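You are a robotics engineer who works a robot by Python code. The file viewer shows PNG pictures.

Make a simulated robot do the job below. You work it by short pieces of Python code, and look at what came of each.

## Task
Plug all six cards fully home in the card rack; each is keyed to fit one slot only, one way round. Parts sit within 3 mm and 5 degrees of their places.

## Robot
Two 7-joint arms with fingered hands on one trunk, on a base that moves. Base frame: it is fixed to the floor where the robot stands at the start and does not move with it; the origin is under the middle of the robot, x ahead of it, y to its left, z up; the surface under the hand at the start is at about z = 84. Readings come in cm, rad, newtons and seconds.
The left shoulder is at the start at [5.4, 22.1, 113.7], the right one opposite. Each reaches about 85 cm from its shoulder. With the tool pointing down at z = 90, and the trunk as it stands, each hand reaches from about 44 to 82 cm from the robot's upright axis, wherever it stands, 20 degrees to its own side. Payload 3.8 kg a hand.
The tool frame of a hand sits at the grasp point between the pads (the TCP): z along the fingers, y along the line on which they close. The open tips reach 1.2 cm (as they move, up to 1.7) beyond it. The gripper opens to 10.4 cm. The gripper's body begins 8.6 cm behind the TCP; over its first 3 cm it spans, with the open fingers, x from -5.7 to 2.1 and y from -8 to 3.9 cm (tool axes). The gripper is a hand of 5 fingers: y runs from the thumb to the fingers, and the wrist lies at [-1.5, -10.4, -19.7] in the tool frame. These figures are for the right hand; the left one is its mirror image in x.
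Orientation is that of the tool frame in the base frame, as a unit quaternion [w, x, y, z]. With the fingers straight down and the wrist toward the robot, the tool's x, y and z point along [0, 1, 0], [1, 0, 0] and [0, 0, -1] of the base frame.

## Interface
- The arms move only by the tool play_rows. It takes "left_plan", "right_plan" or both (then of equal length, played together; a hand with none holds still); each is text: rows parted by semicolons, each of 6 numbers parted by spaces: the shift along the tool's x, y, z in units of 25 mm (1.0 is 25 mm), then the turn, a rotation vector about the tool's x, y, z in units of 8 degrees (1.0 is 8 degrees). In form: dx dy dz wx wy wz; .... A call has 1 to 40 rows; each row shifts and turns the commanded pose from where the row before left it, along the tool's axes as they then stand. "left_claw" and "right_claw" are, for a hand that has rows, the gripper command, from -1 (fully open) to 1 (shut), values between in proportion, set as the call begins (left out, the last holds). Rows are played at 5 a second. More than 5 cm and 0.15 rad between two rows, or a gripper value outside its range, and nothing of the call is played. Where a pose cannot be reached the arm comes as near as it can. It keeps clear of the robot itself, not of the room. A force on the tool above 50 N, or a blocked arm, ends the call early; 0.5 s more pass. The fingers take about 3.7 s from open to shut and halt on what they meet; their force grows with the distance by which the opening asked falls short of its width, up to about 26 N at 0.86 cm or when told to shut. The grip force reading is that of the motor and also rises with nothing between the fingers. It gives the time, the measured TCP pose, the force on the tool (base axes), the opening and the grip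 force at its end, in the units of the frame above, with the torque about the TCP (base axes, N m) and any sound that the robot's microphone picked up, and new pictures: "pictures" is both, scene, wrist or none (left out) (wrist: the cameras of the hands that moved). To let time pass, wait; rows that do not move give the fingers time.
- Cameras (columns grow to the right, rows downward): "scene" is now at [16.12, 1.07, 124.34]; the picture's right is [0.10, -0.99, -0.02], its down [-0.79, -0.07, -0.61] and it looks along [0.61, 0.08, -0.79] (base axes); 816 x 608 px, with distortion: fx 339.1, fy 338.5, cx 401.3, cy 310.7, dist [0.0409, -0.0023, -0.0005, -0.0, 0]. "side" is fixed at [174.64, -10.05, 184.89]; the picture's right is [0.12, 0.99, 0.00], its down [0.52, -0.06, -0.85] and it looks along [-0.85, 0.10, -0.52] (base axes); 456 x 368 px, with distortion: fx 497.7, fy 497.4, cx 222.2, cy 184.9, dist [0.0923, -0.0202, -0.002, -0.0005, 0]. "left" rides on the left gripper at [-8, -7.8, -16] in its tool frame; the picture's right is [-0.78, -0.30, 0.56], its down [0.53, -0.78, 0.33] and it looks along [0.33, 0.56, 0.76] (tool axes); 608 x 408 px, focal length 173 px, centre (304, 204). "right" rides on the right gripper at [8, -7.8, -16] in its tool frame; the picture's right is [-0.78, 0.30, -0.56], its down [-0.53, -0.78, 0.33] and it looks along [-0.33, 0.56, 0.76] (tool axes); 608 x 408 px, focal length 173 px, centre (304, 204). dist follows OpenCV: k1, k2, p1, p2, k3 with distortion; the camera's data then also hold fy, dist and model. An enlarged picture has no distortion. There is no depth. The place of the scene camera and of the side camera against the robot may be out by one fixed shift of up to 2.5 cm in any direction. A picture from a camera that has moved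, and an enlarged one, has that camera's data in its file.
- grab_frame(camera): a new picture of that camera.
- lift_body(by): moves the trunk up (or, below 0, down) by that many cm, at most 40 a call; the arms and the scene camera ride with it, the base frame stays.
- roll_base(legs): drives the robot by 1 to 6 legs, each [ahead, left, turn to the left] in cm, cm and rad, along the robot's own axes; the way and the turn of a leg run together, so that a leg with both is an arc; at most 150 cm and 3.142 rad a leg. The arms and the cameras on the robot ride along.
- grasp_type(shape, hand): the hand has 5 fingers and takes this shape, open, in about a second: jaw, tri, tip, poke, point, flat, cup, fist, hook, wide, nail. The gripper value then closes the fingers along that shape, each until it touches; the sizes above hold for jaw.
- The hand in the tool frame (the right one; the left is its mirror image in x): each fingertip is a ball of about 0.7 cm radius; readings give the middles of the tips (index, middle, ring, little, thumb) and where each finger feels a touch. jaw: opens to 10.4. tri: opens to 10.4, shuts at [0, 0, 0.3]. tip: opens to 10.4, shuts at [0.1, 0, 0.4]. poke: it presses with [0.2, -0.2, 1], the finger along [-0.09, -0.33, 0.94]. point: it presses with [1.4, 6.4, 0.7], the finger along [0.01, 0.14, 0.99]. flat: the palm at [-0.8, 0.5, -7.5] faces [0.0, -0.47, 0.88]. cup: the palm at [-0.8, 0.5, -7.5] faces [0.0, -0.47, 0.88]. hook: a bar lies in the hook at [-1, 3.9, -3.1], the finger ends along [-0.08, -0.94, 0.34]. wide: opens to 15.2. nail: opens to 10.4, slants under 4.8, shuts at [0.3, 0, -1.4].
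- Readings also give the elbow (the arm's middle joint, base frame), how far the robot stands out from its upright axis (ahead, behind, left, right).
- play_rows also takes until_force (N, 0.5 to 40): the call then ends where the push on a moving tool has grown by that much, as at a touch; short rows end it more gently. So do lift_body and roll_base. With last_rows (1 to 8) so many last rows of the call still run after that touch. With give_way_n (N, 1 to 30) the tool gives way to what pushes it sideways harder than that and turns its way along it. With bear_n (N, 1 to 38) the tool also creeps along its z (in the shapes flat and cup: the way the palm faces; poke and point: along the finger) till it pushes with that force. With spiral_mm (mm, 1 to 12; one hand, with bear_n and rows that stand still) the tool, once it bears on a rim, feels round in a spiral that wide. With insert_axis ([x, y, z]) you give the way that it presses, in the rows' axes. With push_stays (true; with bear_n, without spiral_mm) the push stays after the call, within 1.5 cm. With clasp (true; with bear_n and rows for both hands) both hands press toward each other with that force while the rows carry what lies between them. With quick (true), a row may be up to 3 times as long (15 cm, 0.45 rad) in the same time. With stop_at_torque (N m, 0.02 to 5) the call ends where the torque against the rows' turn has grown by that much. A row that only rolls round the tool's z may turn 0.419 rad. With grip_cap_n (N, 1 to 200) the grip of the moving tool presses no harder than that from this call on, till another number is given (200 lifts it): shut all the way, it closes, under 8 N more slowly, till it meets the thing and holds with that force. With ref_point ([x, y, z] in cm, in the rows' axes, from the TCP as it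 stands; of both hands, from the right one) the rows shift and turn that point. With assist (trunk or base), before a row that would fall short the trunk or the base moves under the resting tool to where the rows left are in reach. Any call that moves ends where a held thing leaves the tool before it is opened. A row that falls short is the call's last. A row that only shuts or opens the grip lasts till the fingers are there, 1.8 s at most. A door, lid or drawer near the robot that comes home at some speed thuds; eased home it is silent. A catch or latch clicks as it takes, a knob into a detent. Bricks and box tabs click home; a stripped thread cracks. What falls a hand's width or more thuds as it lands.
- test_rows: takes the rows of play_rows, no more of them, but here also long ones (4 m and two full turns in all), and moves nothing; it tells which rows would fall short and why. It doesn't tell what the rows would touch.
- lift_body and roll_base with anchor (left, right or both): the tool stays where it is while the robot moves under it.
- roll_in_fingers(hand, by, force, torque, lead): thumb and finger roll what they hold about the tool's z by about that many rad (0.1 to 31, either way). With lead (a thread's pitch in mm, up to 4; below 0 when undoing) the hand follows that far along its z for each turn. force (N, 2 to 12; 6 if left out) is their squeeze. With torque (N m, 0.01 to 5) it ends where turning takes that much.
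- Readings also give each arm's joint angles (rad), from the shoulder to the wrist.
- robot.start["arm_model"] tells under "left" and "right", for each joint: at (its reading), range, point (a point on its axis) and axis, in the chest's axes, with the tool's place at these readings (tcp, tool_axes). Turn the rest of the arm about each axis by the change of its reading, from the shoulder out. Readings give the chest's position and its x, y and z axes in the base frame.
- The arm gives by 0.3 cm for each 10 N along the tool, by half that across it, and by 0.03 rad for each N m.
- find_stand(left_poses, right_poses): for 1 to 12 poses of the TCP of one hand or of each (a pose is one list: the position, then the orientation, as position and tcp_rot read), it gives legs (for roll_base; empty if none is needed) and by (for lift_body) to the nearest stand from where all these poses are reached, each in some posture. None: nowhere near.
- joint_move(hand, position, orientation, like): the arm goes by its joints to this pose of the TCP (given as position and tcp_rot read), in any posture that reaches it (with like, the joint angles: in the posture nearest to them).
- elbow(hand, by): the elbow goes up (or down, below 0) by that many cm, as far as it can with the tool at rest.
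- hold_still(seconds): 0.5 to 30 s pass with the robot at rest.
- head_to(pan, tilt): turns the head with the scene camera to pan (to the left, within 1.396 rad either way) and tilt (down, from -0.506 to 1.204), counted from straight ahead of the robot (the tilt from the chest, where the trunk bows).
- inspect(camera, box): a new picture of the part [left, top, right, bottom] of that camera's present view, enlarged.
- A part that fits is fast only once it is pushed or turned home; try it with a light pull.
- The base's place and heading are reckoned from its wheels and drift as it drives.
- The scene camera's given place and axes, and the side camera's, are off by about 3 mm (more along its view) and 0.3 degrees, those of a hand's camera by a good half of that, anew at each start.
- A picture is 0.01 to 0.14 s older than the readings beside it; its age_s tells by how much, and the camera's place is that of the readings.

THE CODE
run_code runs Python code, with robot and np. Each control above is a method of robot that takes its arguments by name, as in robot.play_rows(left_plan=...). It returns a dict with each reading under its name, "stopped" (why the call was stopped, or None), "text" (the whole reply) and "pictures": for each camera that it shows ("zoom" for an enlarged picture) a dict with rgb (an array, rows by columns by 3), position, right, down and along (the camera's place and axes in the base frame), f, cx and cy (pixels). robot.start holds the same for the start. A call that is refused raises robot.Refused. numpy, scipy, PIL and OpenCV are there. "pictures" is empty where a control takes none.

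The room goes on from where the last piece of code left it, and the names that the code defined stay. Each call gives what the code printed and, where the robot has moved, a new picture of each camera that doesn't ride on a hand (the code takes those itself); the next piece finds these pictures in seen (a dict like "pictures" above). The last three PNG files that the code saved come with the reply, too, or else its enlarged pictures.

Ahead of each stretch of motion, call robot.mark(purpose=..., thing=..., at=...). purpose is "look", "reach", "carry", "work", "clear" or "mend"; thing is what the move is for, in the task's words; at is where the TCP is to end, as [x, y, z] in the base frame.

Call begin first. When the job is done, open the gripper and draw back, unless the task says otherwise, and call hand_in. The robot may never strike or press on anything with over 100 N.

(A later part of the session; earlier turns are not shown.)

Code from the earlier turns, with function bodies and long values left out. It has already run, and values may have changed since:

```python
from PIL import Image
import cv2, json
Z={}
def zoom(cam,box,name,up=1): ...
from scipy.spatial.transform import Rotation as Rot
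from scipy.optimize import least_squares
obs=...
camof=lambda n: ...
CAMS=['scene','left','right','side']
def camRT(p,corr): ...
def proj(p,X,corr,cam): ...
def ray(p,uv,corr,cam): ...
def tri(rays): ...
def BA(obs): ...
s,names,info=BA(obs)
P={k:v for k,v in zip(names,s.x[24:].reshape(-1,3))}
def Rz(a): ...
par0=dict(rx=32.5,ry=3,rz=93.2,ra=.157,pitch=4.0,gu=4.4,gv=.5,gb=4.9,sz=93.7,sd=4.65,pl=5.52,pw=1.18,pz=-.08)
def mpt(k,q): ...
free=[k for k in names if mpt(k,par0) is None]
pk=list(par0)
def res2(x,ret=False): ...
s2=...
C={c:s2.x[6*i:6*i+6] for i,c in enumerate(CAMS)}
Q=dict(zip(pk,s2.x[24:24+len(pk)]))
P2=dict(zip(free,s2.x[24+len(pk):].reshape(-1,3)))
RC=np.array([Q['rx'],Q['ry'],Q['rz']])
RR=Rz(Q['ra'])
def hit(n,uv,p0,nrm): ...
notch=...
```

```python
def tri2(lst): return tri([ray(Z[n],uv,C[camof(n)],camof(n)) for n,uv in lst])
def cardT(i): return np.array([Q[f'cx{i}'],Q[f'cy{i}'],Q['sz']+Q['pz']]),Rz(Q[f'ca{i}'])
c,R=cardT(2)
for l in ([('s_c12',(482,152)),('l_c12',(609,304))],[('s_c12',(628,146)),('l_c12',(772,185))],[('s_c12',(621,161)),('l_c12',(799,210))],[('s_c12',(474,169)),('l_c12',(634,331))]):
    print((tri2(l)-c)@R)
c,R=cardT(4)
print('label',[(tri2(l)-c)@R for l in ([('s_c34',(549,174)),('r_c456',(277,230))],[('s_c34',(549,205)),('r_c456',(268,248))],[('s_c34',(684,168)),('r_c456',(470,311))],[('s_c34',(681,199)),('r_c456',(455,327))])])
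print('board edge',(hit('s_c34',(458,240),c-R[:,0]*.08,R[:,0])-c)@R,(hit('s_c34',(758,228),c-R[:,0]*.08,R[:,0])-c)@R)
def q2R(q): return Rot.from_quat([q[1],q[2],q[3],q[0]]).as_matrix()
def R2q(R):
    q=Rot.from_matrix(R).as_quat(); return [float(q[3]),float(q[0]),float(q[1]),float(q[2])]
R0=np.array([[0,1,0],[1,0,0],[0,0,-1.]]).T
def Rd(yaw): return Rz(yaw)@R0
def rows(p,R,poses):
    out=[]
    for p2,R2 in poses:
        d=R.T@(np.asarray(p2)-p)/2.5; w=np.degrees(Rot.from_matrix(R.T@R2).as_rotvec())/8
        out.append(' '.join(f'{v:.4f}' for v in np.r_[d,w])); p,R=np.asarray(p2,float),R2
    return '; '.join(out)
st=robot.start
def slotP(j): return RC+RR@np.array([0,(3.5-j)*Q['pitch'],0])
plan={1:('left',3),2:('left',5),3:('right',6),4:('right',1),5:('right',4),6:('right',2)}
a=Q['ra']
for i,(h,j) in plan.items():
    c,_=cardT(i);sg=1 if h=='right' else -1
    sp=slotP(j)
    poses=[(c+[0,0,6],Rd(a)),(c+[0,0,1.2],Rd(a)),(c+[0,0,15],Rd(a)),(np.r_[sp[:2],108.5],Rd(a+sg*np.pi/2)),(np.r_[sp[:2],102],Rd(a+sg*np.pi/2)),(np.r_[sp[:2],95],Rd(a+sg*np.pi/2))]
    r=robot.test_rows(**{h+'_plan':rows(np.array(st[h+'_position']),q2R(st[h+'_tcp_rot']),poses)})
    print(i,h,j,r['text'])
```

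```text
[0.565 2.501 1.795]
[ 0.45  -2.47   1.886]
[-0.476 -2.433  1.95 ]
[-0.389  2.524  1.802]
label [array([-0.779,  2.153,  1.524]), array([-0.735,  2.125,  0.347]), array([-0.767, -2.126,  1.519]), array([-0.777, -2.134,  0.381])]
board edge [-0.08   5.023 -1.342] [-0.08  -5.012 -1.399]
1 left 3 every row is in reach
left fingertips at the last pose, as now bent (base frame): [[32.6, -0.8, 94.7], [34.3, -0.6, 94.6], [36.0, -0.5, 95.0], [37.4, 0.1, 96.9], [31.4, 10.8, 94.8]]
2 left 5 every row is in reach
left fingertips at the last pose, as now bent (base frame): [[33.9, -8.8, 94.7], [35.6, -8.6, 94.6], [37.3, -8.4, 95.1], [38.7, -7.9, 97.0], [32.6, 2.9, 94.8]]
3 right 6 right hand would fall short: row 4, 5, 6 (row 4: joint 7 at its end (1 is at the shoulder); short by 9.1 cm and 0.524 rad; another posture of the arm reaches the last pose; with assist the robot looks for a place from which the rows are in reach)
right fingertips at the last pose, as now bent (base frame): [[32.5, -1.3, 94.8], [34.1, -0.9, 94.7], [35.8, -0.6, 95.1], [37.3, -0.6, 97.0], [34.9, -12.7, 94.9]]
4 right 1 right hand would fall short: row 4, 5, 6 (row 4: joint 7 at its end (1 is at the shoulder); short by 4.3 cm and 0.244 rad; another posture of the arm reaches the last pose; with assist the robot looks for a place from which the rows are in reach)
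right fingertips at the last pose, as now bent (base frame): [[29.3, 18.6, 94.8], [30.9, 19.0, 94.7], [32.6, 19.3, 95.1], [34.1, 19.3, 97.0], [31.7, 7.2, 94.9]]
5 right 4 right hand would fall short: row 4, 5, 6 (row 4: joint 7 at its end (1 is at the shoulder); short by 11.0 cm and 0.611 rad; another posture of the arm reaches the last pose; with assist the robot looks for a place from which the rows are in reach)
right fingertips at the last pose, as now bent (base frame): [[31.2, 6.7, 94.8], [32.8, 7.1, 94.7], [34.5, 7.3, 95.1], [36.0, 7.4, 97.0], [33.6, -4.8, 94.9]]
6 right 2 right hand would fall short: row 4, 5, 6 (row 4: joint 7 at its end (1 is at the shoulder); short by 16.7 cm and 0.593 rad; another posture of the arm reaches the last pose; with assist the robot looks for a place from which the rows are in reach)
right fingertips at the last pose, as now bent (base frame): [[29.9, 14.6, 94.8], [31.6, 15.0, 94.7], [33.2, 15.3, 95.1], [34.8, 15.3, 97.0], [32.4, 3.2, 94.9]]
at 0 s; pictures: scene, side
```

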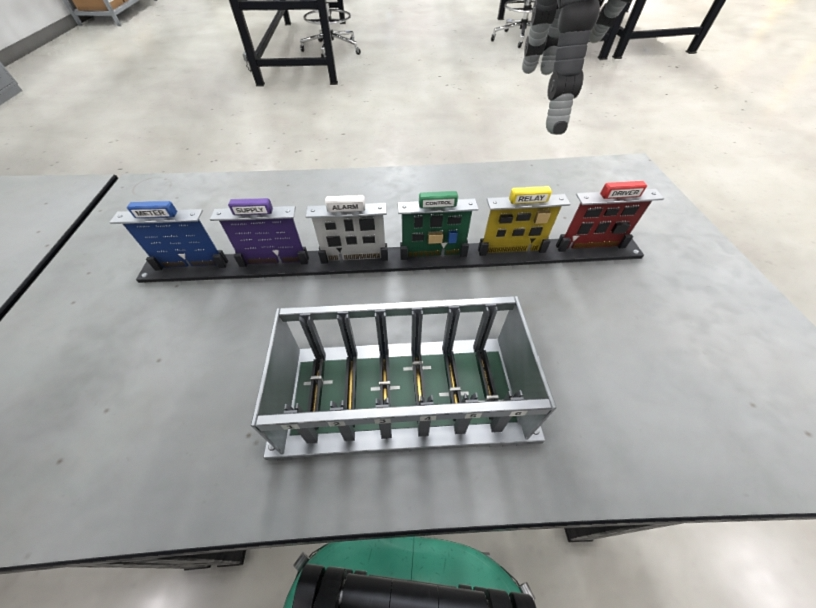

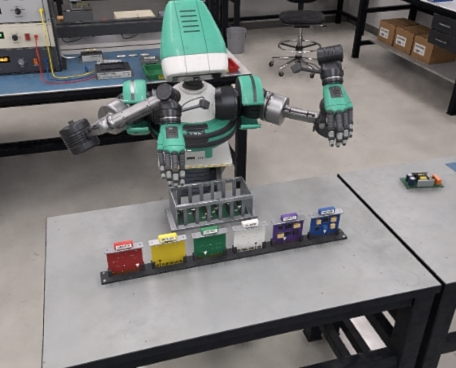

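```python
AM=st['arm_model']
def fk(h,q,chestp,chestR,allp=False):
    m=AM[h];R=np.eye(3);t=np.zeros(3);pts=[]
    for a0,qq,pt,ax in zip(m['at'],q,m['point'],m['axis']):
        pt=np.array(pt);ax=np.array(ax);ax/=np.linalg.norm(ax)
        pts.append(chestp+chestR@(R@pt+t))
        Rj=Rot.from_rotvec(ax*(qq-a0)).as_matrix()
        t=R@(pt-Rj@pt)+t;R=R@Rj
    p=chestp+chestR@(R@np.array(m['tcp'])+t);Rt=chestR@R@np.array(m['tool_axes']).T
    return (p,Rt,np.array(pts)) if allp else (p,Rt)
cp=np.array(st['chest position']);cR=np.array(st['chest axes']).T
print(fk('right',st['right_joint angles'],cp,cR,True))
def ik(h,p,R,q0,cp,cR,wq=None):
    rg=np.array(AM[h]['range']);mid=rg.mean(1);hw=(rg[:,1]-rg[:,0])/2
    def f(q):
        pp,RR_=fk(h,q,cp,cR)
        return np.r_[(pp-p),Rot.from_matrix(RR_.T@R).as_rotvec()*30,0.3*((q-mid)/hw)**6]
    s=least_squares(f,np.clip(q0,rg[:,0]+1e-3,rg[:,1]-1e-3),bounds=(rg[:,0],rg[:,1]),max_nfev=60)
    return s.x,np.linalg.norm(s.fun[:6])
for dz in (0,12):
  for q0 in (np.array(st['right_joint angles']),np.array(st['right_joint angles'])*[1,1,1,1,1,-1,1]+[0,0,0,0,np.pi,0,np.pi]):
    print('dz',dz,q0)
    for nm,p,R in [('c3',cardT(3)[0]+[0,0,1.2],Rd(a)),('c3up',cardT(3)[0]+[0,0,15],Rd(a)),('c6',cardT(6)[0]+[0,0,1.2],Rd(a)),('c6up',cardT(6)[0]+[0,0,15],Rd(a)),('s1up',slotP(1)+[0,0,15],Rd(a+np.pi/2)),('s1',slotP(1)+[0,0,2],Rd(a+np.pi/2)),('s6up',slotP(6)+[0,0,15],Rd(a+np.pi/2)),('s6',slotP(6)+[0,0,2],Rd(a+np.pi/2))]:
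        q,e=ik('right',p,R,q0,cp+[0,0,dz],cR)
        print(nm,q,round(e,2),fk('right',q,cp+[0,0,dz],cR,True)[2][3])
```

```text
(array([ 48.794,  -7.51 , 111.199]), array([[-0.   ,  1.   ,  0.   ],
       [ 1.   ,  0.   ,  0.001],
       [ 0.001,  0.   , -1.   ]]), array([[  5.307, -15.24 , 113.718],
       [  5.307, -22.14 , 113.719],
       [ 12.453, -27.204, 113.717],
       [ 30.614, -36.92 , 115.197],
       [ 34.995, -28.529, 120.611],
       [ 38.343,  -9.031, 130.92 ],
       [ 41.655,  -9.026, 126.527]]))
dz 0 [ 1.723  0.616 -1.047  1.963 -2.019  1.852 -1.998]
c3 [ 1.913  0.069 -1.757  1.447 -1.994  1.226 -1.795] 0.0 [ 34.208 -21.258 118.725]
c3up [ 2.156  0.049 -1.66   1.327 -1.723  1.335 -1.972] 0.0 [ 32.018 -20.623 125.773]
c6 [ 1.719  1.038 -1.541  1.706 -1.917  1.043 -2.54 ] 0.01 [ 22.683 -45.786 113.742]
c6up [ 2.077  0.97  -1.621  1.594 -1.665  1.234 -2.639] 0.01 [ 23.131 -44.548 120.141]
s1up [ 1.593  0.183 -1.017  1.995 -1.571  1.476 -3.002] 3.49 [ 34.428 -24.973 111.476]
s1 [ 1.909  0.354 -1.678  2.115 -1.571  0.811 -3.002] 3.33 [ 33.28  -29.498 118.665]
s6up [ 1.212  0.347 -0.408  2.261 -1.405  2.007 -3.002] 8.09 [ 30.929 -30.963 102.458]
s6 [ 2.691  0.568 -2.566  2.513 -1.654  0.148 -3.002] 10.02 [ 21.783 -36.497 133.301]
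dz 0 [ 1.723  0.616 -1.047  1.963  1.123 -1.852  1.144]
c3 [ 1.803  0.083 -1.634  1.447  1.038 -1.314  1.299] 0.0 [ 34.568 -21.623 115.869]
c3up [ 2.134  0.051 -1.633  1.328  1.391 -1.355  1.166] 0.0 [ 32.25  -20.671 125.251]
c6 [ 1.336  0.98  -1.052  1.707  1.074 -1.216  0.516] 0.0 [ 22.899 -44.954 108.139]
c6up [ 1.724  0.931 -1.15   1.595  1.281 -1.417  0.467] 0.0 [ 24.9   -43.95  114.953]
s1up [ 1.82   0.305 -1.231  1.91   1.836 -1.24  -0.073] 0.0 [ 33.761 -28.258 117.469]
s1 [ 1.562  0.356 -1.39   2.02   1.544 -1.104 -0.094] 0.0 [ 33.404 -29.58  109.679]
s6up [ 1.669  0.934 -1.047  2.129  2.103 -1.412 -0.451] 0.0 [ 24.769 -44.098 114.143]
s6 [ 1.371  1.022 -1.152  2.247  1.841 -1.221 -0.575] 0.0 [ 22.189 -45.633 108.801]
dz 12 [ 1.723  0.616 -1.047  1.963 -2.019  1.852 -1.998]
c3 [ 1.706  0.026 -1.878  1.379 -2.205  1.101 -1.685] 0.0 [ 34.548 -20.095 124.334]
c3up [ 1.945  0.071 -1.741  1.443 -1.959  1.241 -1.815] 0.0 [ 34.028 -21.3   131.677]
c6 [ 1.621  0.992 -1.753  1.643 -2.079  0.775 -2.405] 0.01 [ 23.554 -44.995 123.318]
c6up [ 1.933  1.029 -1.759  1.703 -1.82   0.995 -2.527] 0.0 [ 22.589 -45.65  128.829]
s1up [ 1.877  0.358 -1.62   2.114 -1.571  0.867 -3.002] 3.42 [ 33.375 -29.598 129.924]
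s1 [ 2.112  0.12  -2.211  2.016 -1.572  0.244 -3.002] 1.6 [ 33.063 -23.294 135.172]
s6up [ 2.714  0.559 -2.566  2.513 -1.633  0.137 -3.002] 10.45 [ 21.402 -36.256 145.788]
s6 [ 2.297  0.582 -2.566  2.342 -1.929  0.176 -3.002] 6.26 [ 27.872 -36.852 137.357]
dz 12 [ 1.723  0.616 -1.047  1.963  1.123 -1.852  1.144]
c3 [ 1.44   0.067 -1.564  1.38   0.68  -1.276  1.277] 0.0 [ 33.473 -21.148 117.544]
c3up [ 1.853  0.082 -1.638  1.444  1.089 -1.317  1.291] 0.0 [ 34.426 -21.591 129.309]
c6 [ 1.036  0.921 -0.982  1.643  0.877 -1.029  0.516] 0.0 [ 21.522 -43.89  114.533]
c6up [ 1.413  0.989 -1.1    1.704  1.116 -1.23   0.519] 0.0 [ 23.1   -45.077 121.431]
s1up [ 1.587  0.354 -1.383  2.018  1.571 -1.109 -0.09 ] 0.0 [ 33.512 -29.538 122.425]
s1 [ 1.192  0.357 -1.411  1.962  1.231 -1.084 -0.224] 0.0 [ 30.007 -29.623 111.753]
s6up [ 1.393  1.018 -1.142  2.245  1.862 -1.236 -0.565] 0.0 [ 22.367 -45.581 121.183]
s6 [ 1.068  1.002 -1.211  2.184  1.581 -1.078 -0.713] 0.0 [ 20.25  -45.257 115.549]
at 0 s; pictures: none, as the robot has not moved
```

```python
q0=np.array(st['right_joint angles'])
for i in (4,6):
    tgt=cardT(i)[0]+[0,0,11]
    q1,e=ik('right',tgt,Rd(a),np.array([1.8,.3,-1.4,1.5,1.1,-1.3,1.1]),cp,cR);print(q1,e,tgt)
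    for t in np.linspace(0,1,11):
        p,R,pts=fk('right',q0+(q1-q0)*t,cp,cR,True);print(round(t,1),p,'wrist',pts[5],'cam',p+R@[8,-7.8,-16],'elb',pts[3])
```

```text
[ 2.021  0.448 -1.621  1.645  1.278 -1.311  1.099] 9.540149636559717e-05 [ 56.39    0.396 104.678]
0.0 [ 48.794  -7.51  111.199] wrist [ 38.343  -9.031 130.92 ] cam [ 40.985   0.469 127.206] elb [ 30.614 -36.92  115.197]
0.1 [ 44.698   2.136 111.206] wrist [ 39.147  -8.053 130.333] cam [ 41.278   2.266 130.419] elb [ 30.853 -36.427 115.81 ]
0.2 [ 39.985   9.783 115.07 ] wrist [ 39.941  -7.131 129.711] cam [ 43.588   2.285 132.724] elb [ 31.064 -35.935 116.433]
0.3 [ 37.808  14.666 121.75 ] wrist [ 40.728  -6.274 129.06 ] cam [ 47.27    1.298 132.363] elb [ 31.246 -35.446 117.066]
0.4 [ 39.931  16.824 128.587] wrist [ 41.512  -5.489 128.387] cam [ 50.304   0.297 128.902] elb [ 31.4   -34.959 117.707]
0.5 [ 45.91   16.729 132.645] wrist [ 42.296  -4.787 127.701] cam [ 50.818   0.036 123.807] elb [ 31.525 -34.476 118.355]
0.6 [ 53.491  14.952 132.141] wrist [ 43.083  -4.173 127.01 ] cam [ 48.605   0.848 119.57 ] elb [ 31.622 -33.997 119.01 ]
0.7 [ 59.824  12.011 127.146] wrist [ 43.876  -3.655 126.323] cam [ 45.382   2.61  117.985] elb [ 31.69  -33.523 119.671]
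0.8 [ 62.735   8.353 119.329] wrist [ 44.677  -3.238 125.653] cam [ 43.554   4.784 118.911] elb [ 31.73  -33.053 120.336]
0.9 [ 61.413   4.374 111.096] wrist [ 45.488  -2.927 125.009] cam [ 44.451   6.542 120.501] elb [ 31.742 -32.589 121.005]
1.0 [ 56.39    0.396 104.678] wrist [ 46.31   -2.725 124.404] cam [ 47.429   7.07  120.679] elb [ 31.725 -32.131 121.677]
[ 1.866  0.999 -1.454  1.648  1.354 -1.234  0.524] 5.450271932500022e-05 [ 60.331 -24.658 104.678]
0.0 [ 48.794  -7.51  111.199] wrist [ 38.343  -9.031 130.92 ] cam [ 40.985   0.469 127.206] elb [ 30.614 -36.92  115.197]
0.1 [ 45.658  -0.273 111.098] wrist [ 39.946 -10.171 130.329] cam [ 42.127   0.137 130.287] elb [ 30.042 -37.833 115.446]
0.2 [ 42.562   5.452 115.156] wrist [ 41.497 -11.492 129.724] cam [ 45.163  -2.151 132.941] elb [ 29.433 -38.729 115.675]
0.3 [ 42.242   8.344 122.411] wrist [ 42.981 -12.989 129.106] cam [ 49.567  -5.995 133.438] elb [ 28.787 -39.606 115.884]
0.4 [ 46.102   7.587 130.12 ] wrist [ 44.382 -14.657 128.476] cam [ 53.689 -10.374 130.944] elb [ 28.106 -40.464 116.071]
0.5 [ 53.448   3.215 135.039] wrist [ 45.686 -16.49  127.833] cam [ 55.81  -14.04  126.233] elb [ 27.39  -41.3   116.234]
0.6 [ 61.817  -3.751 134.944] wrist [ 46.877 -18.479 127.177] cam [ 55.319 -16.126 121.325] elb [ 26.64  -42.113 116.373]
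0.7 [ 68.16  -11.557 129.614] wrist [ 47.942 -20.615 126.508] cam [ 53.129 -16.627 118.247] elb [ 25.858 -42.902 116.486]
0.8 [ 70.194 -18.328 120.838] wrist [ 48.867 -22.885 125.824] cam [ 51.013 -16.401 117.799] elb [ 25.045 -43.665 116.573]
0.9 [ 67.256 -22.773 111.563] wrist [ 49.64  -25.278 125.123] cam [ 50.376 -16.61  119.176] elb [ 24.202 -44.401 116.632]
1.0 [ 60.331 -24.658 104.678] wrist [ 50.25  -27.78  124.403] cam [ 51.37  -17.985 120.679] elb [ 23.331 -45.108 116.663]
at 0 s; pictures: none, as the robot has not moved
```

```python
S=dict(st)
def upd(r,show=True):
    for k,v in r.items():
        if k!='pictures': S[k]=v
    if show: print(r['text'])
    return r
tgt=cardT(4)[0]+[0,0,10.5]
robot.mark(purpose='reach',thing='CONTROL card',at=[float(v) for v in cardT(4)[0]+[0,0,1.3]])
upd(robot.grasp_type(shape='tri',hand='right'))
try:
    upd(robot.joint_move(hand='right',position=[float(v) for v in tgt],orientation=R2q(Rd(a)),like=[1.85,0.44,-1.42,1.65,1.17,-1.42,1.07]))
except robot.Refused as e: print('refused',e)
```

```text
t: 0.9
left_position: [47.9, 35.97, 120.35]
left_tcp_rot: [-0.001, 0.708, 0.706, 0.0]
left_contact_force: [-0.6, 0.2, -0.2]
left_ft_torque: [0.02, 0.03, 0.01]
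left_gripper_width: 10.37
left_finger_force: 0.0
left_shape: jaw
left_fingertips: [[-0.6, 5.83, 0.32], [1.12, 5.9, 0.45], [2.92, 6.0, -0.01], [4.24, 5.68, -1.87], [-0.03, -5.88, 0.22]]
left_joint angles: [1.473, 1.004, -0.356, 1.751, 1.175, -2.011, 0.379]
left_elbow: [22.1, 46.16, 112.32]
right_position: [48.97, -7.59, 111.04]
right_tcp_rot: [-0.001, 0.708, 0.707, 0.0]
right_contact_force: [-0.1, -0.6, 0.0]
right_ft_torque: [-0.01, -0.01, -0.01]
right_gripper_width: 10.23
right_finger_force: 0.0
right_shape: tri
right_fingertips: [[0.86, 5.87, 0.27], [-0.91, 5.85, 0.43], [-2.53, -0.74, -5.01], [-3.6, -0.9, -5.45], [-0.03, -5.85, 0.19]]
right_joint angles: [1.723, 0.616, -1.047, 1.963, -2.019, 1.852, -1.998]
right_elbow: [30.4, -36.98, 115.12]
trunk travel left (down, up): [-21.6, 24.0]
robot x, y, heading: [0.0, -0.02, -0.0]
stands out: [56.5, 31.6, 53.8, 44.1]
chest position: [1.38, -0.02, 114.3]
chest axes: [[0.9884, 0.0, -0.152], [0.0, 1.0, -0.0001], [0.152, 0.0001, 0.9884]]
head pan, tilt: [0.106, 0.761]
t: 5.5
left_position: [47.9, 35.99, 120.31]
left_tcp_rot: [-0.001, 0.708, 0.706, 0.0]
left_contact_force: [0.5, -0.8, 0.2]
left_ft_torque: [0.04, 0.04, 0.02]
left_gripper_width: 10.37
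left_finger_force: 0.1
left_shape: jaw
left_fingertips: [[-0.6, 5.83, 0.32], [1.12, 5.9, 0.45], [2.92, 6.0, -0.01], [4.24, 5.68, -1.87], [-0.03, -5.88, 0.22]]
left_joint angles: [1.468, 1.005, -0.356, 1.752, 1.176, -2.007, 0.379]
left_elbow: [22.17, 46.17, 112.28]
right_position: [56.41, 0.43, 104.14]
right_tcp_rot: [0.002, 0.649, 0.761, 0.001]
right_contact_force: [0.1, 1.1, 0.2]
right_ft_torque: [0.01, 0.01, -0.01]
right_gripper_width: 10.2
right_finger_force: 0.1
right_shape: tri
right_fingertips: [[0.86, 5.87, 0.27], [-0.91, 5.85, 0.43], [-2.48, -0.72, -5.54], [-3.75, -0.8, -6.13], [0.04, -6.0, 0.2]]
right_joint angles: [1.803, 0.44, -1.382, 1.658, 1.1, -1.459, 1.045]
right_elbow: [32.44, -31.99, 116.4]
trunk travel left (down, up): [-21.6, 24.0]
robot x, y, heading: [0.0, -0.02, -0.0]
stands out: [64.2, 31.6, 53.8, 38.7]
chest position: [1.4, 0.08, 114.27]
chest axes: [[0.9885, 0.0, -0.1512], [0.0, 1.0, -0.0002], [0.1512, 0.0002, 0.9885]]
head pan, tilt: [0.106, 0.761]
at 6 s; pictures: scene, side
```

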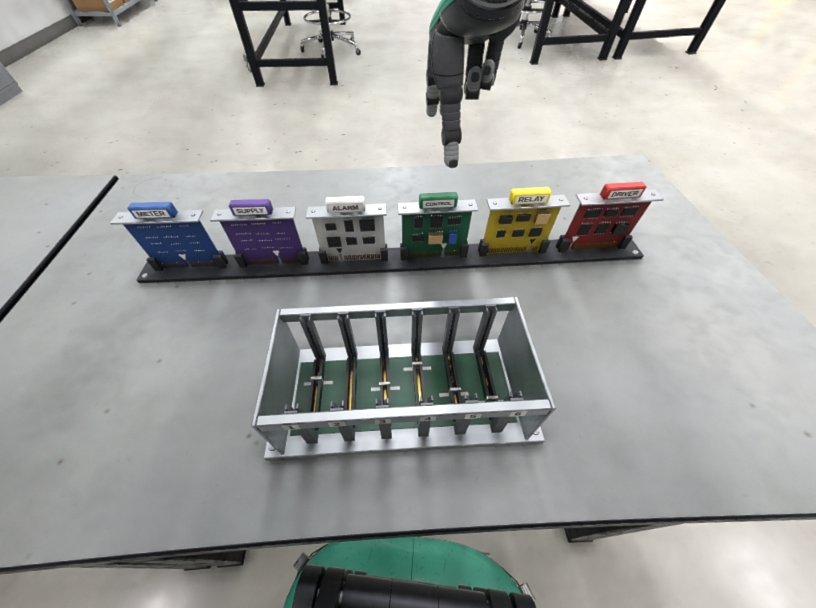

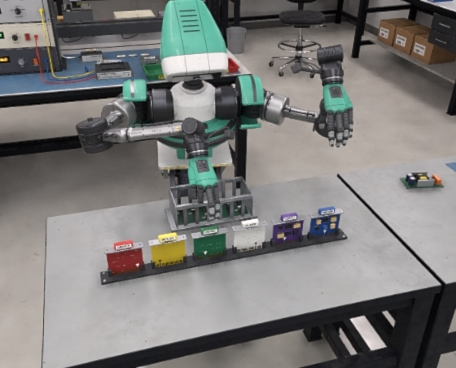

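```python
def pose(h): return np.array(S[h+'_position'],float),q2R(S[h+'_tcp_rot'])
def overlay(name,pts,out=None,col=(255,0,0),lines=()):
    p=Z[name];im=np.ascontiguousarray(p['rgb']).copy();c=camof(name)
    for X in pts:
        u=proj(p,np.array(X),C[c],c)
        if np.all(np.abs(u)<5000): cv2.circle(im,(int(round(u[0]*8)),int(round(u[1]*8))),24,col,1,cv2.LINE_AA,3)
    for A,B in lines:
        u=proj(p,np.array([A,B]),C[c],c)*8
        cv2.line(im,tuple(int(v) for v in u[0]),tuple(int(v) for v in u[1]),(0,255,255),1,cv2.LINE_AA,3)
    Image.fromarray(im).save((out or name)+'.png')
def boxfor(cam,pts,m=10):
    p=robot.grab_frame(camera=cam)['pictures'][cam]
    u=proj(p,np.array(pts),C[cam],cam);h,w=p['rgb'].shape[:2]
    return [int(max(0,u[:,0].min()-m)),int(max(0,u[:,1].min()-m)),int(min(w,u[:,0].max()+m)),int(min(h,u[:,1].max()+m))]
cpts=lambda i:[mpt(f'{i}{k}',Q) for k in ('L','R','FL','FR','NL','NR')]
def tips(h):
    p,R=pose(h);return [p+R@np.array(t) for t in S[h+'_fingertips']]
zoom('right',boxfor('right',cpts(4)+[tips('right')[k] for k in (0,4)]),'r_a',2);overlay('r_a',cpts(4)+cpts(5)+tips('right'))
zoom('scene',boxfor('scene',cpts(4)+tips('right')),'s_a');overlay('s_a',cpts(4)+cpts(5)+tips('right'))
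print({k:v for k,v in Z['s_a'].items() if k!='rgb'})
for i,(h,j) in plan.items():
    if h=='left': continue
    c,_=cardT(i);sg=1
    sp=slotP(j)
    poses=[(c+[0,0,6],Rd(a)),(c+[0,0,1.2],Rd(a)),(c+[0,0,15],Rd(a)),(np.r_[sp[:2],108.5],Rd(a+sg*np.pi/2)),(np.r_[sp[:2],102],Rd(a+sg*np.pi/2)),(np.r_[sp[:2],95],Rd(a+sg*np.pi/2))]
    r=robot.test_rows(**{h+'_plan':rows(*pose(h),poses)})
    print(i,h,j,r['text'].split('\n')[0])
```

```text
{'position': array([ 16.09,   1.08, 124.43]), 'right': array([ 0.104, -0.994, -0.016]), 'down': array([-0.788, -0.073, -0.612]), 'along': array([ 0.607,  0.076, -0.791]), 'f': 1288.7, 'cx': 256.3, 'cy': 937.3, 'age_s': 0.048}
3 right 6 every row is in reach
4 right 1 every row is in reach
5 right 4 every row is in reach
6 right 2 every row is in reach
at 6 s; pictures: scene, side, r_a.png, s_a.png
```

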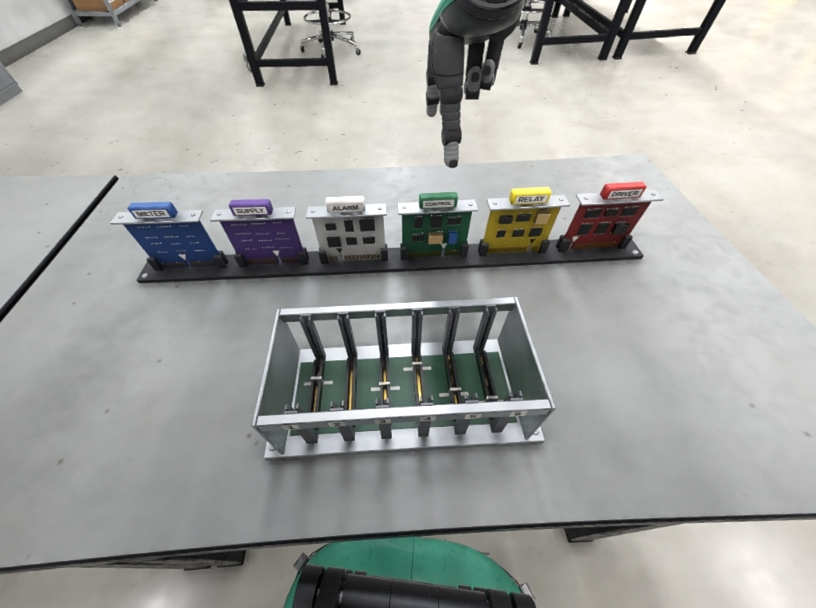

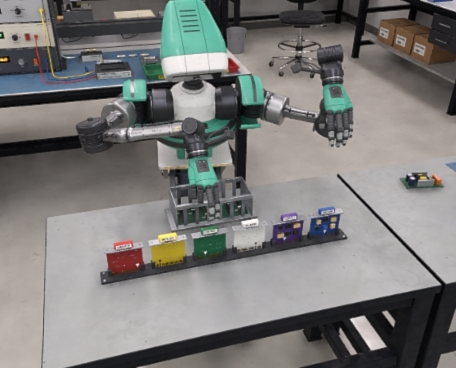

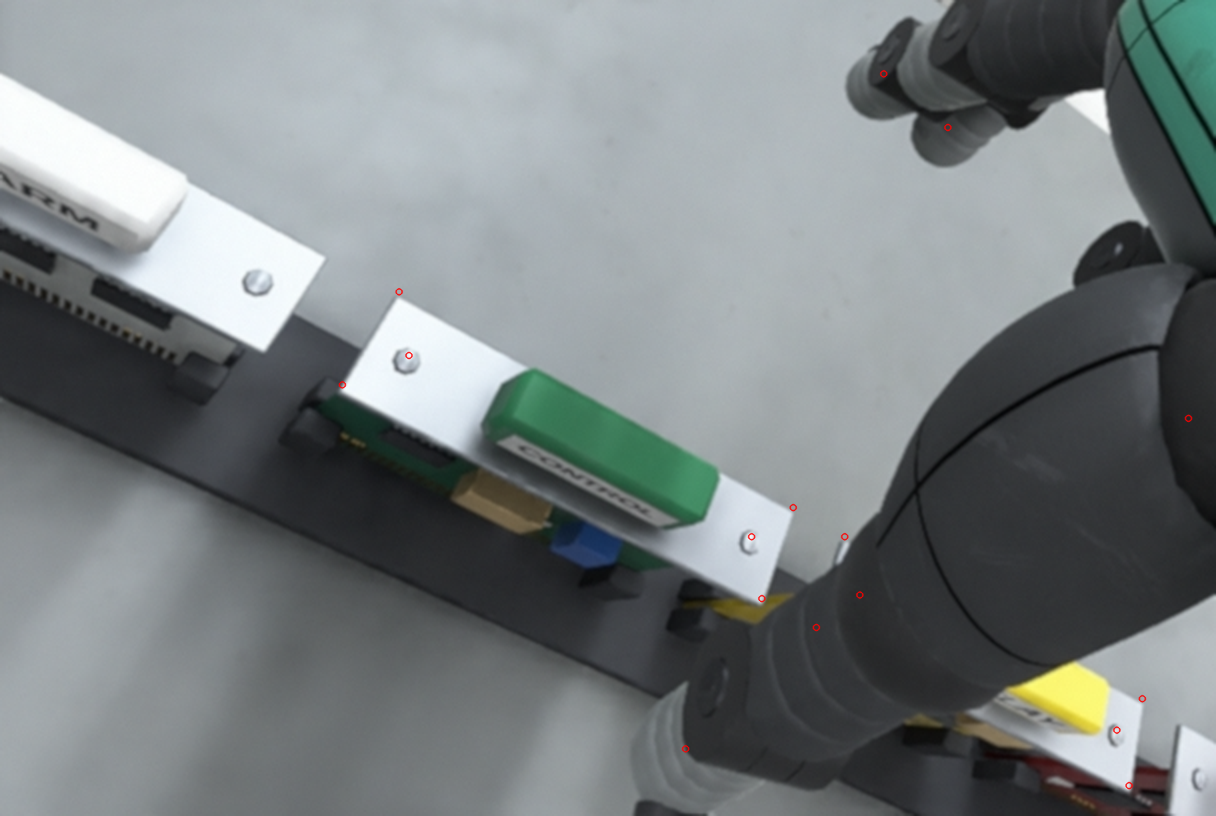

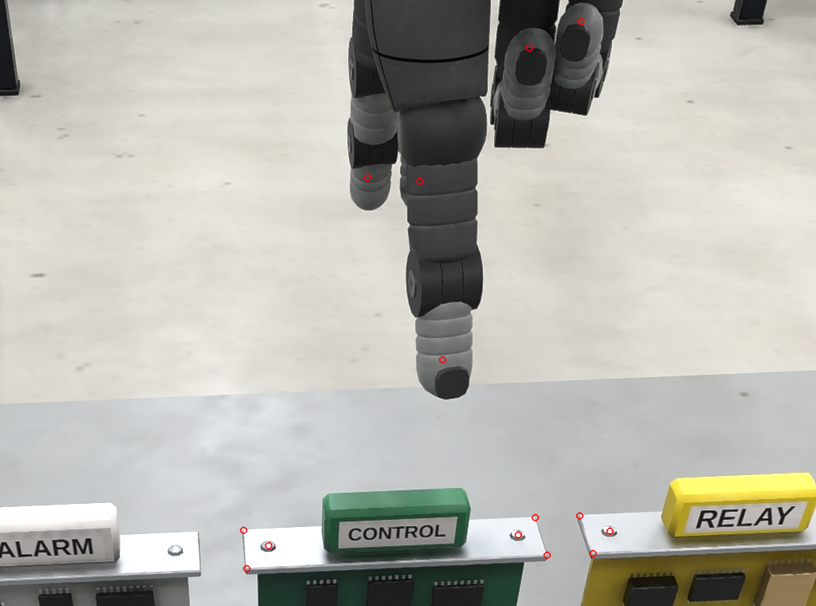

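```python
claw=lambda w: float(np.clip(1-2*w/10.4,-1,1))
def brief(r,h):
    p,R=pose(h)
    print('t',r['t'],'stop',r['stopped'],'| p',p,'rack',(p-RC)@RR,'| F',r[h+'_contact_force'],'T',r[h+'_ft_torque'],'| w',r[h+'_gripper_width'],'grip',r[h+'_finger_force'])
    std=('t:','left_','right_','trunk','robot x','stands','chest','head')
    for l in r['text'].split('\n'):
        if not l.startswith(std) or (l.startswith(h) and not any(k in l for k in('position','tcp_rot','contact_force:','ft_torque','gripper_width','finger_force','shape','elbow'))): print('   ',l)
def play(h,poses,w=None,start=None,**kw):
    p,R=start or pose(h)
    args={h+'_plan':rows(p,R,poses)}
    if w is not None: args[h+'_claw']=claw(w)
    r=upd(robot.play_rows(**args,**kw),False);brief(r,h);return r
def ease(n):
    t=np.arange(1,n+1)/n; return t*t*(3-2*t)
def line(p,R,p2,R2,n,e=True):
    w=Rot.from_matrix(R.T@R2).as_rotvec()
    return [(p+(np.asarray(p2)-p)*s,R@Rot.from_rotvec(w*s).as_matrix()) for s in (ease(n) if e else np.arange(1,n+1)/n)]
U=RR[:,0];V=RR[:,1];UP=np.array([0,0,1.])
g=cardT(4)[0]+[0,0,1.5]-0.08*U
r=play('right',line(*pose('right'),g,Rd(a),12),w=3.2)
zoom('right',boxfor('right',cpts(4)+[tips('right')[k] for k in (0,4)]),'r_b',2);overlay('r_b',cpts(4)+cpts(5)+tips('right'))
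zoom('scene',boxfor('scene',cpts(4)+tips('right')),'s_b');overlay('s_b',cpts(4)+cpts(5)+tips('right'))
zoom('left',boxfor('left',cpts(4)+[tips('right')[k] for k in (0,4)]),'l_b',2);overlay('l_b',cpts(4)+cpts(5)+tips('right'))
```

```text
t 8.2 stop None | p [56.34  0.34 95.18] rack [23.138 -6.398  1.728] | F [0.7, 0.3, -0.1] T [0.0, -0.01, 0.01] | w 3.14 grip 0.1
    right_fingertips: [[0.94, 2.32, 0.46], [-0.93, 2.31, 0.42], [-2.48, -0.72, -5.54], [-3.5, -0.78, -6.09], [-0.01, -2.28, 0.4]]
    right_joint angles: [1.677, 0.469, -1.48, 1.709, 0.967, -1.347, 1.121]
    right joints allow a turn about the tool's z of: [1.92, -2.269]
at 8 s; pictures: scene, side, r_b.png, s_b.png, l_b.png
```

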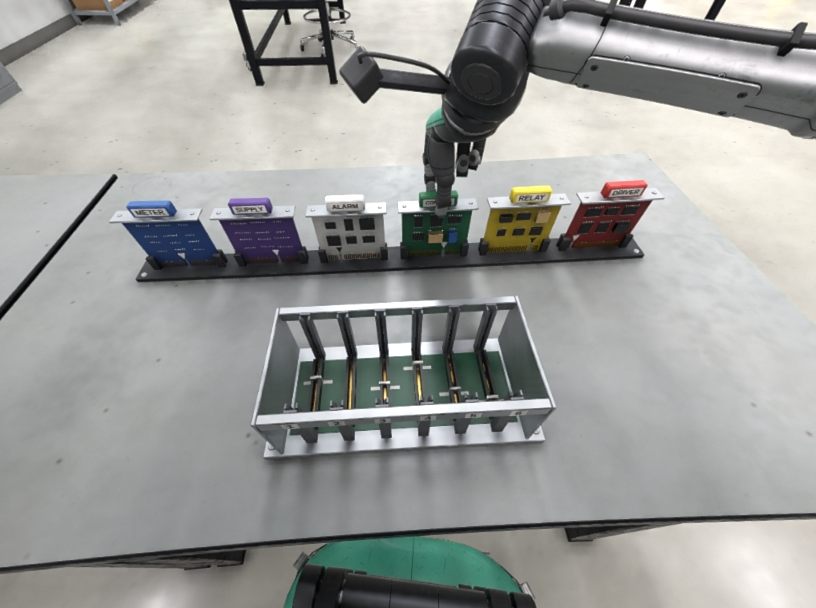

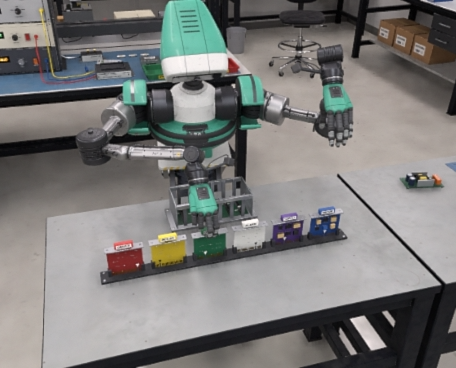

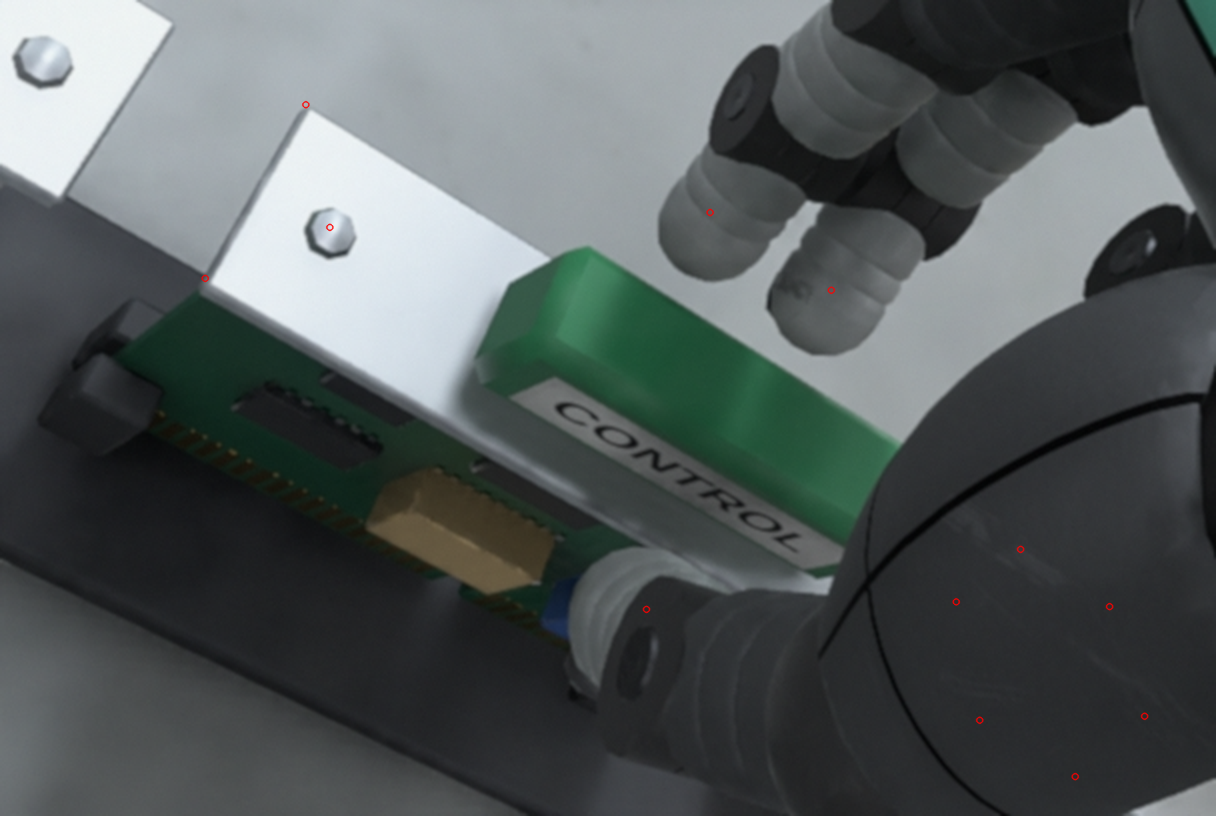

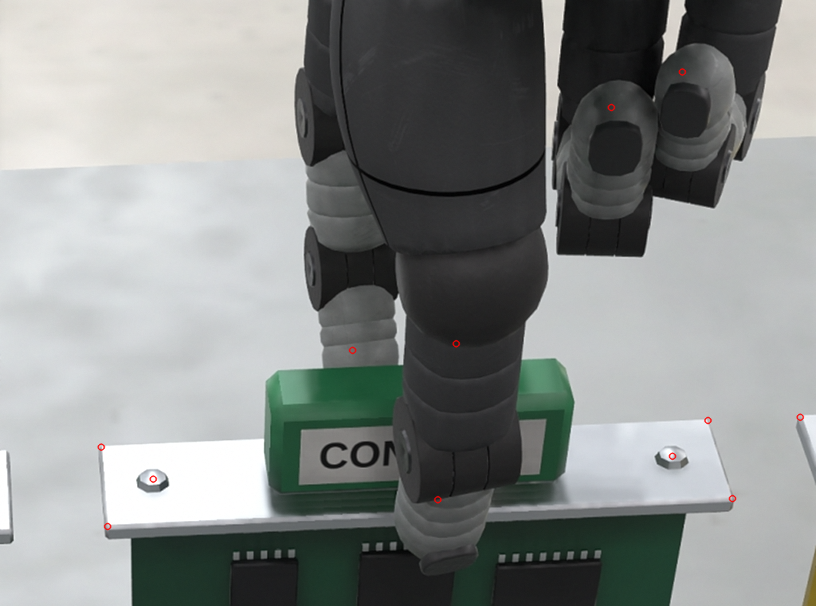

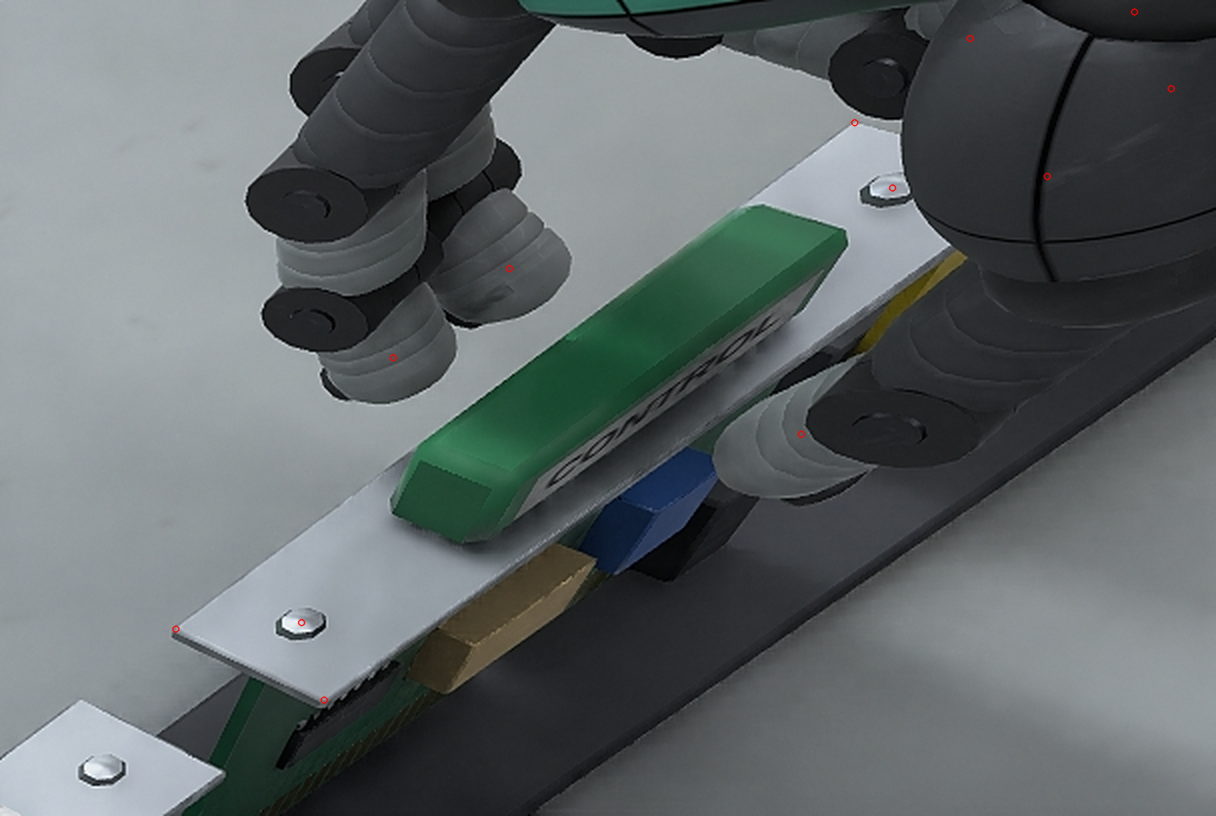

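```python
def still(h,n,w=None,**kw):
    args={h+'_plan':'; '.join(['0 0 0 0 0 0']*n)}
    if w is not None: args[h+'_claw']=claw(w)
    r=upd(robot.play_rows(**args,**kw),False);brief(r,h);return r
r=still('right',3,0)
zoom('right',boxfor('right',cpts(4)+[tips('right')[k] for k in (0,4)]),'r_b',2);overlay('r_b',cpts(4)+cpts(5)+tips('right'))
zoom('scene',boxfor('scene',cpts(4)+tips('right')),'s_b');overlay('s_b',cpts(4)+cpts(5)+tips('right'))
zoom('left',boxfor('left',cpts(4)+[tips('right')[k] for k in (0,4)]),'l_b',2);overlay('l_b',cpts(4)+cpts(5)+tips('right'))
```

```text
t 10.3 stop None | p [56.37  0.37 95.21] rack [23.172 -6.373  1.758] | F [0.8, 1.2, 0.2] T [0.02, -0.18, -0.02] | w 0.91 grip 25.6
    right_mean force: [0.41, 0.06, 0.4]
    right_fingertips: [[0.78, 1.3, 0.35], [-0.86, 1.54, 0.39], [-2.44, -0.72, -6.25], [-3.6, -0.81, -6.76], [0.02, -1.08, 0.26]]
    right_touch: [[0.95, 1.1, 0.75], [-0.62, 1.35, 1.17], -, -, [-0.09, -0.54, 0.35]]
    right_joint angles: [1.677, 0.471, -1.48, 1.712, 0.96, -1.344, 1.126]
    right joints allow a turn about the tool's z of: [1.92, -2.269]
at 10 s; pictures: scene, side, r_b.png, s_b.png, l_b.png
```

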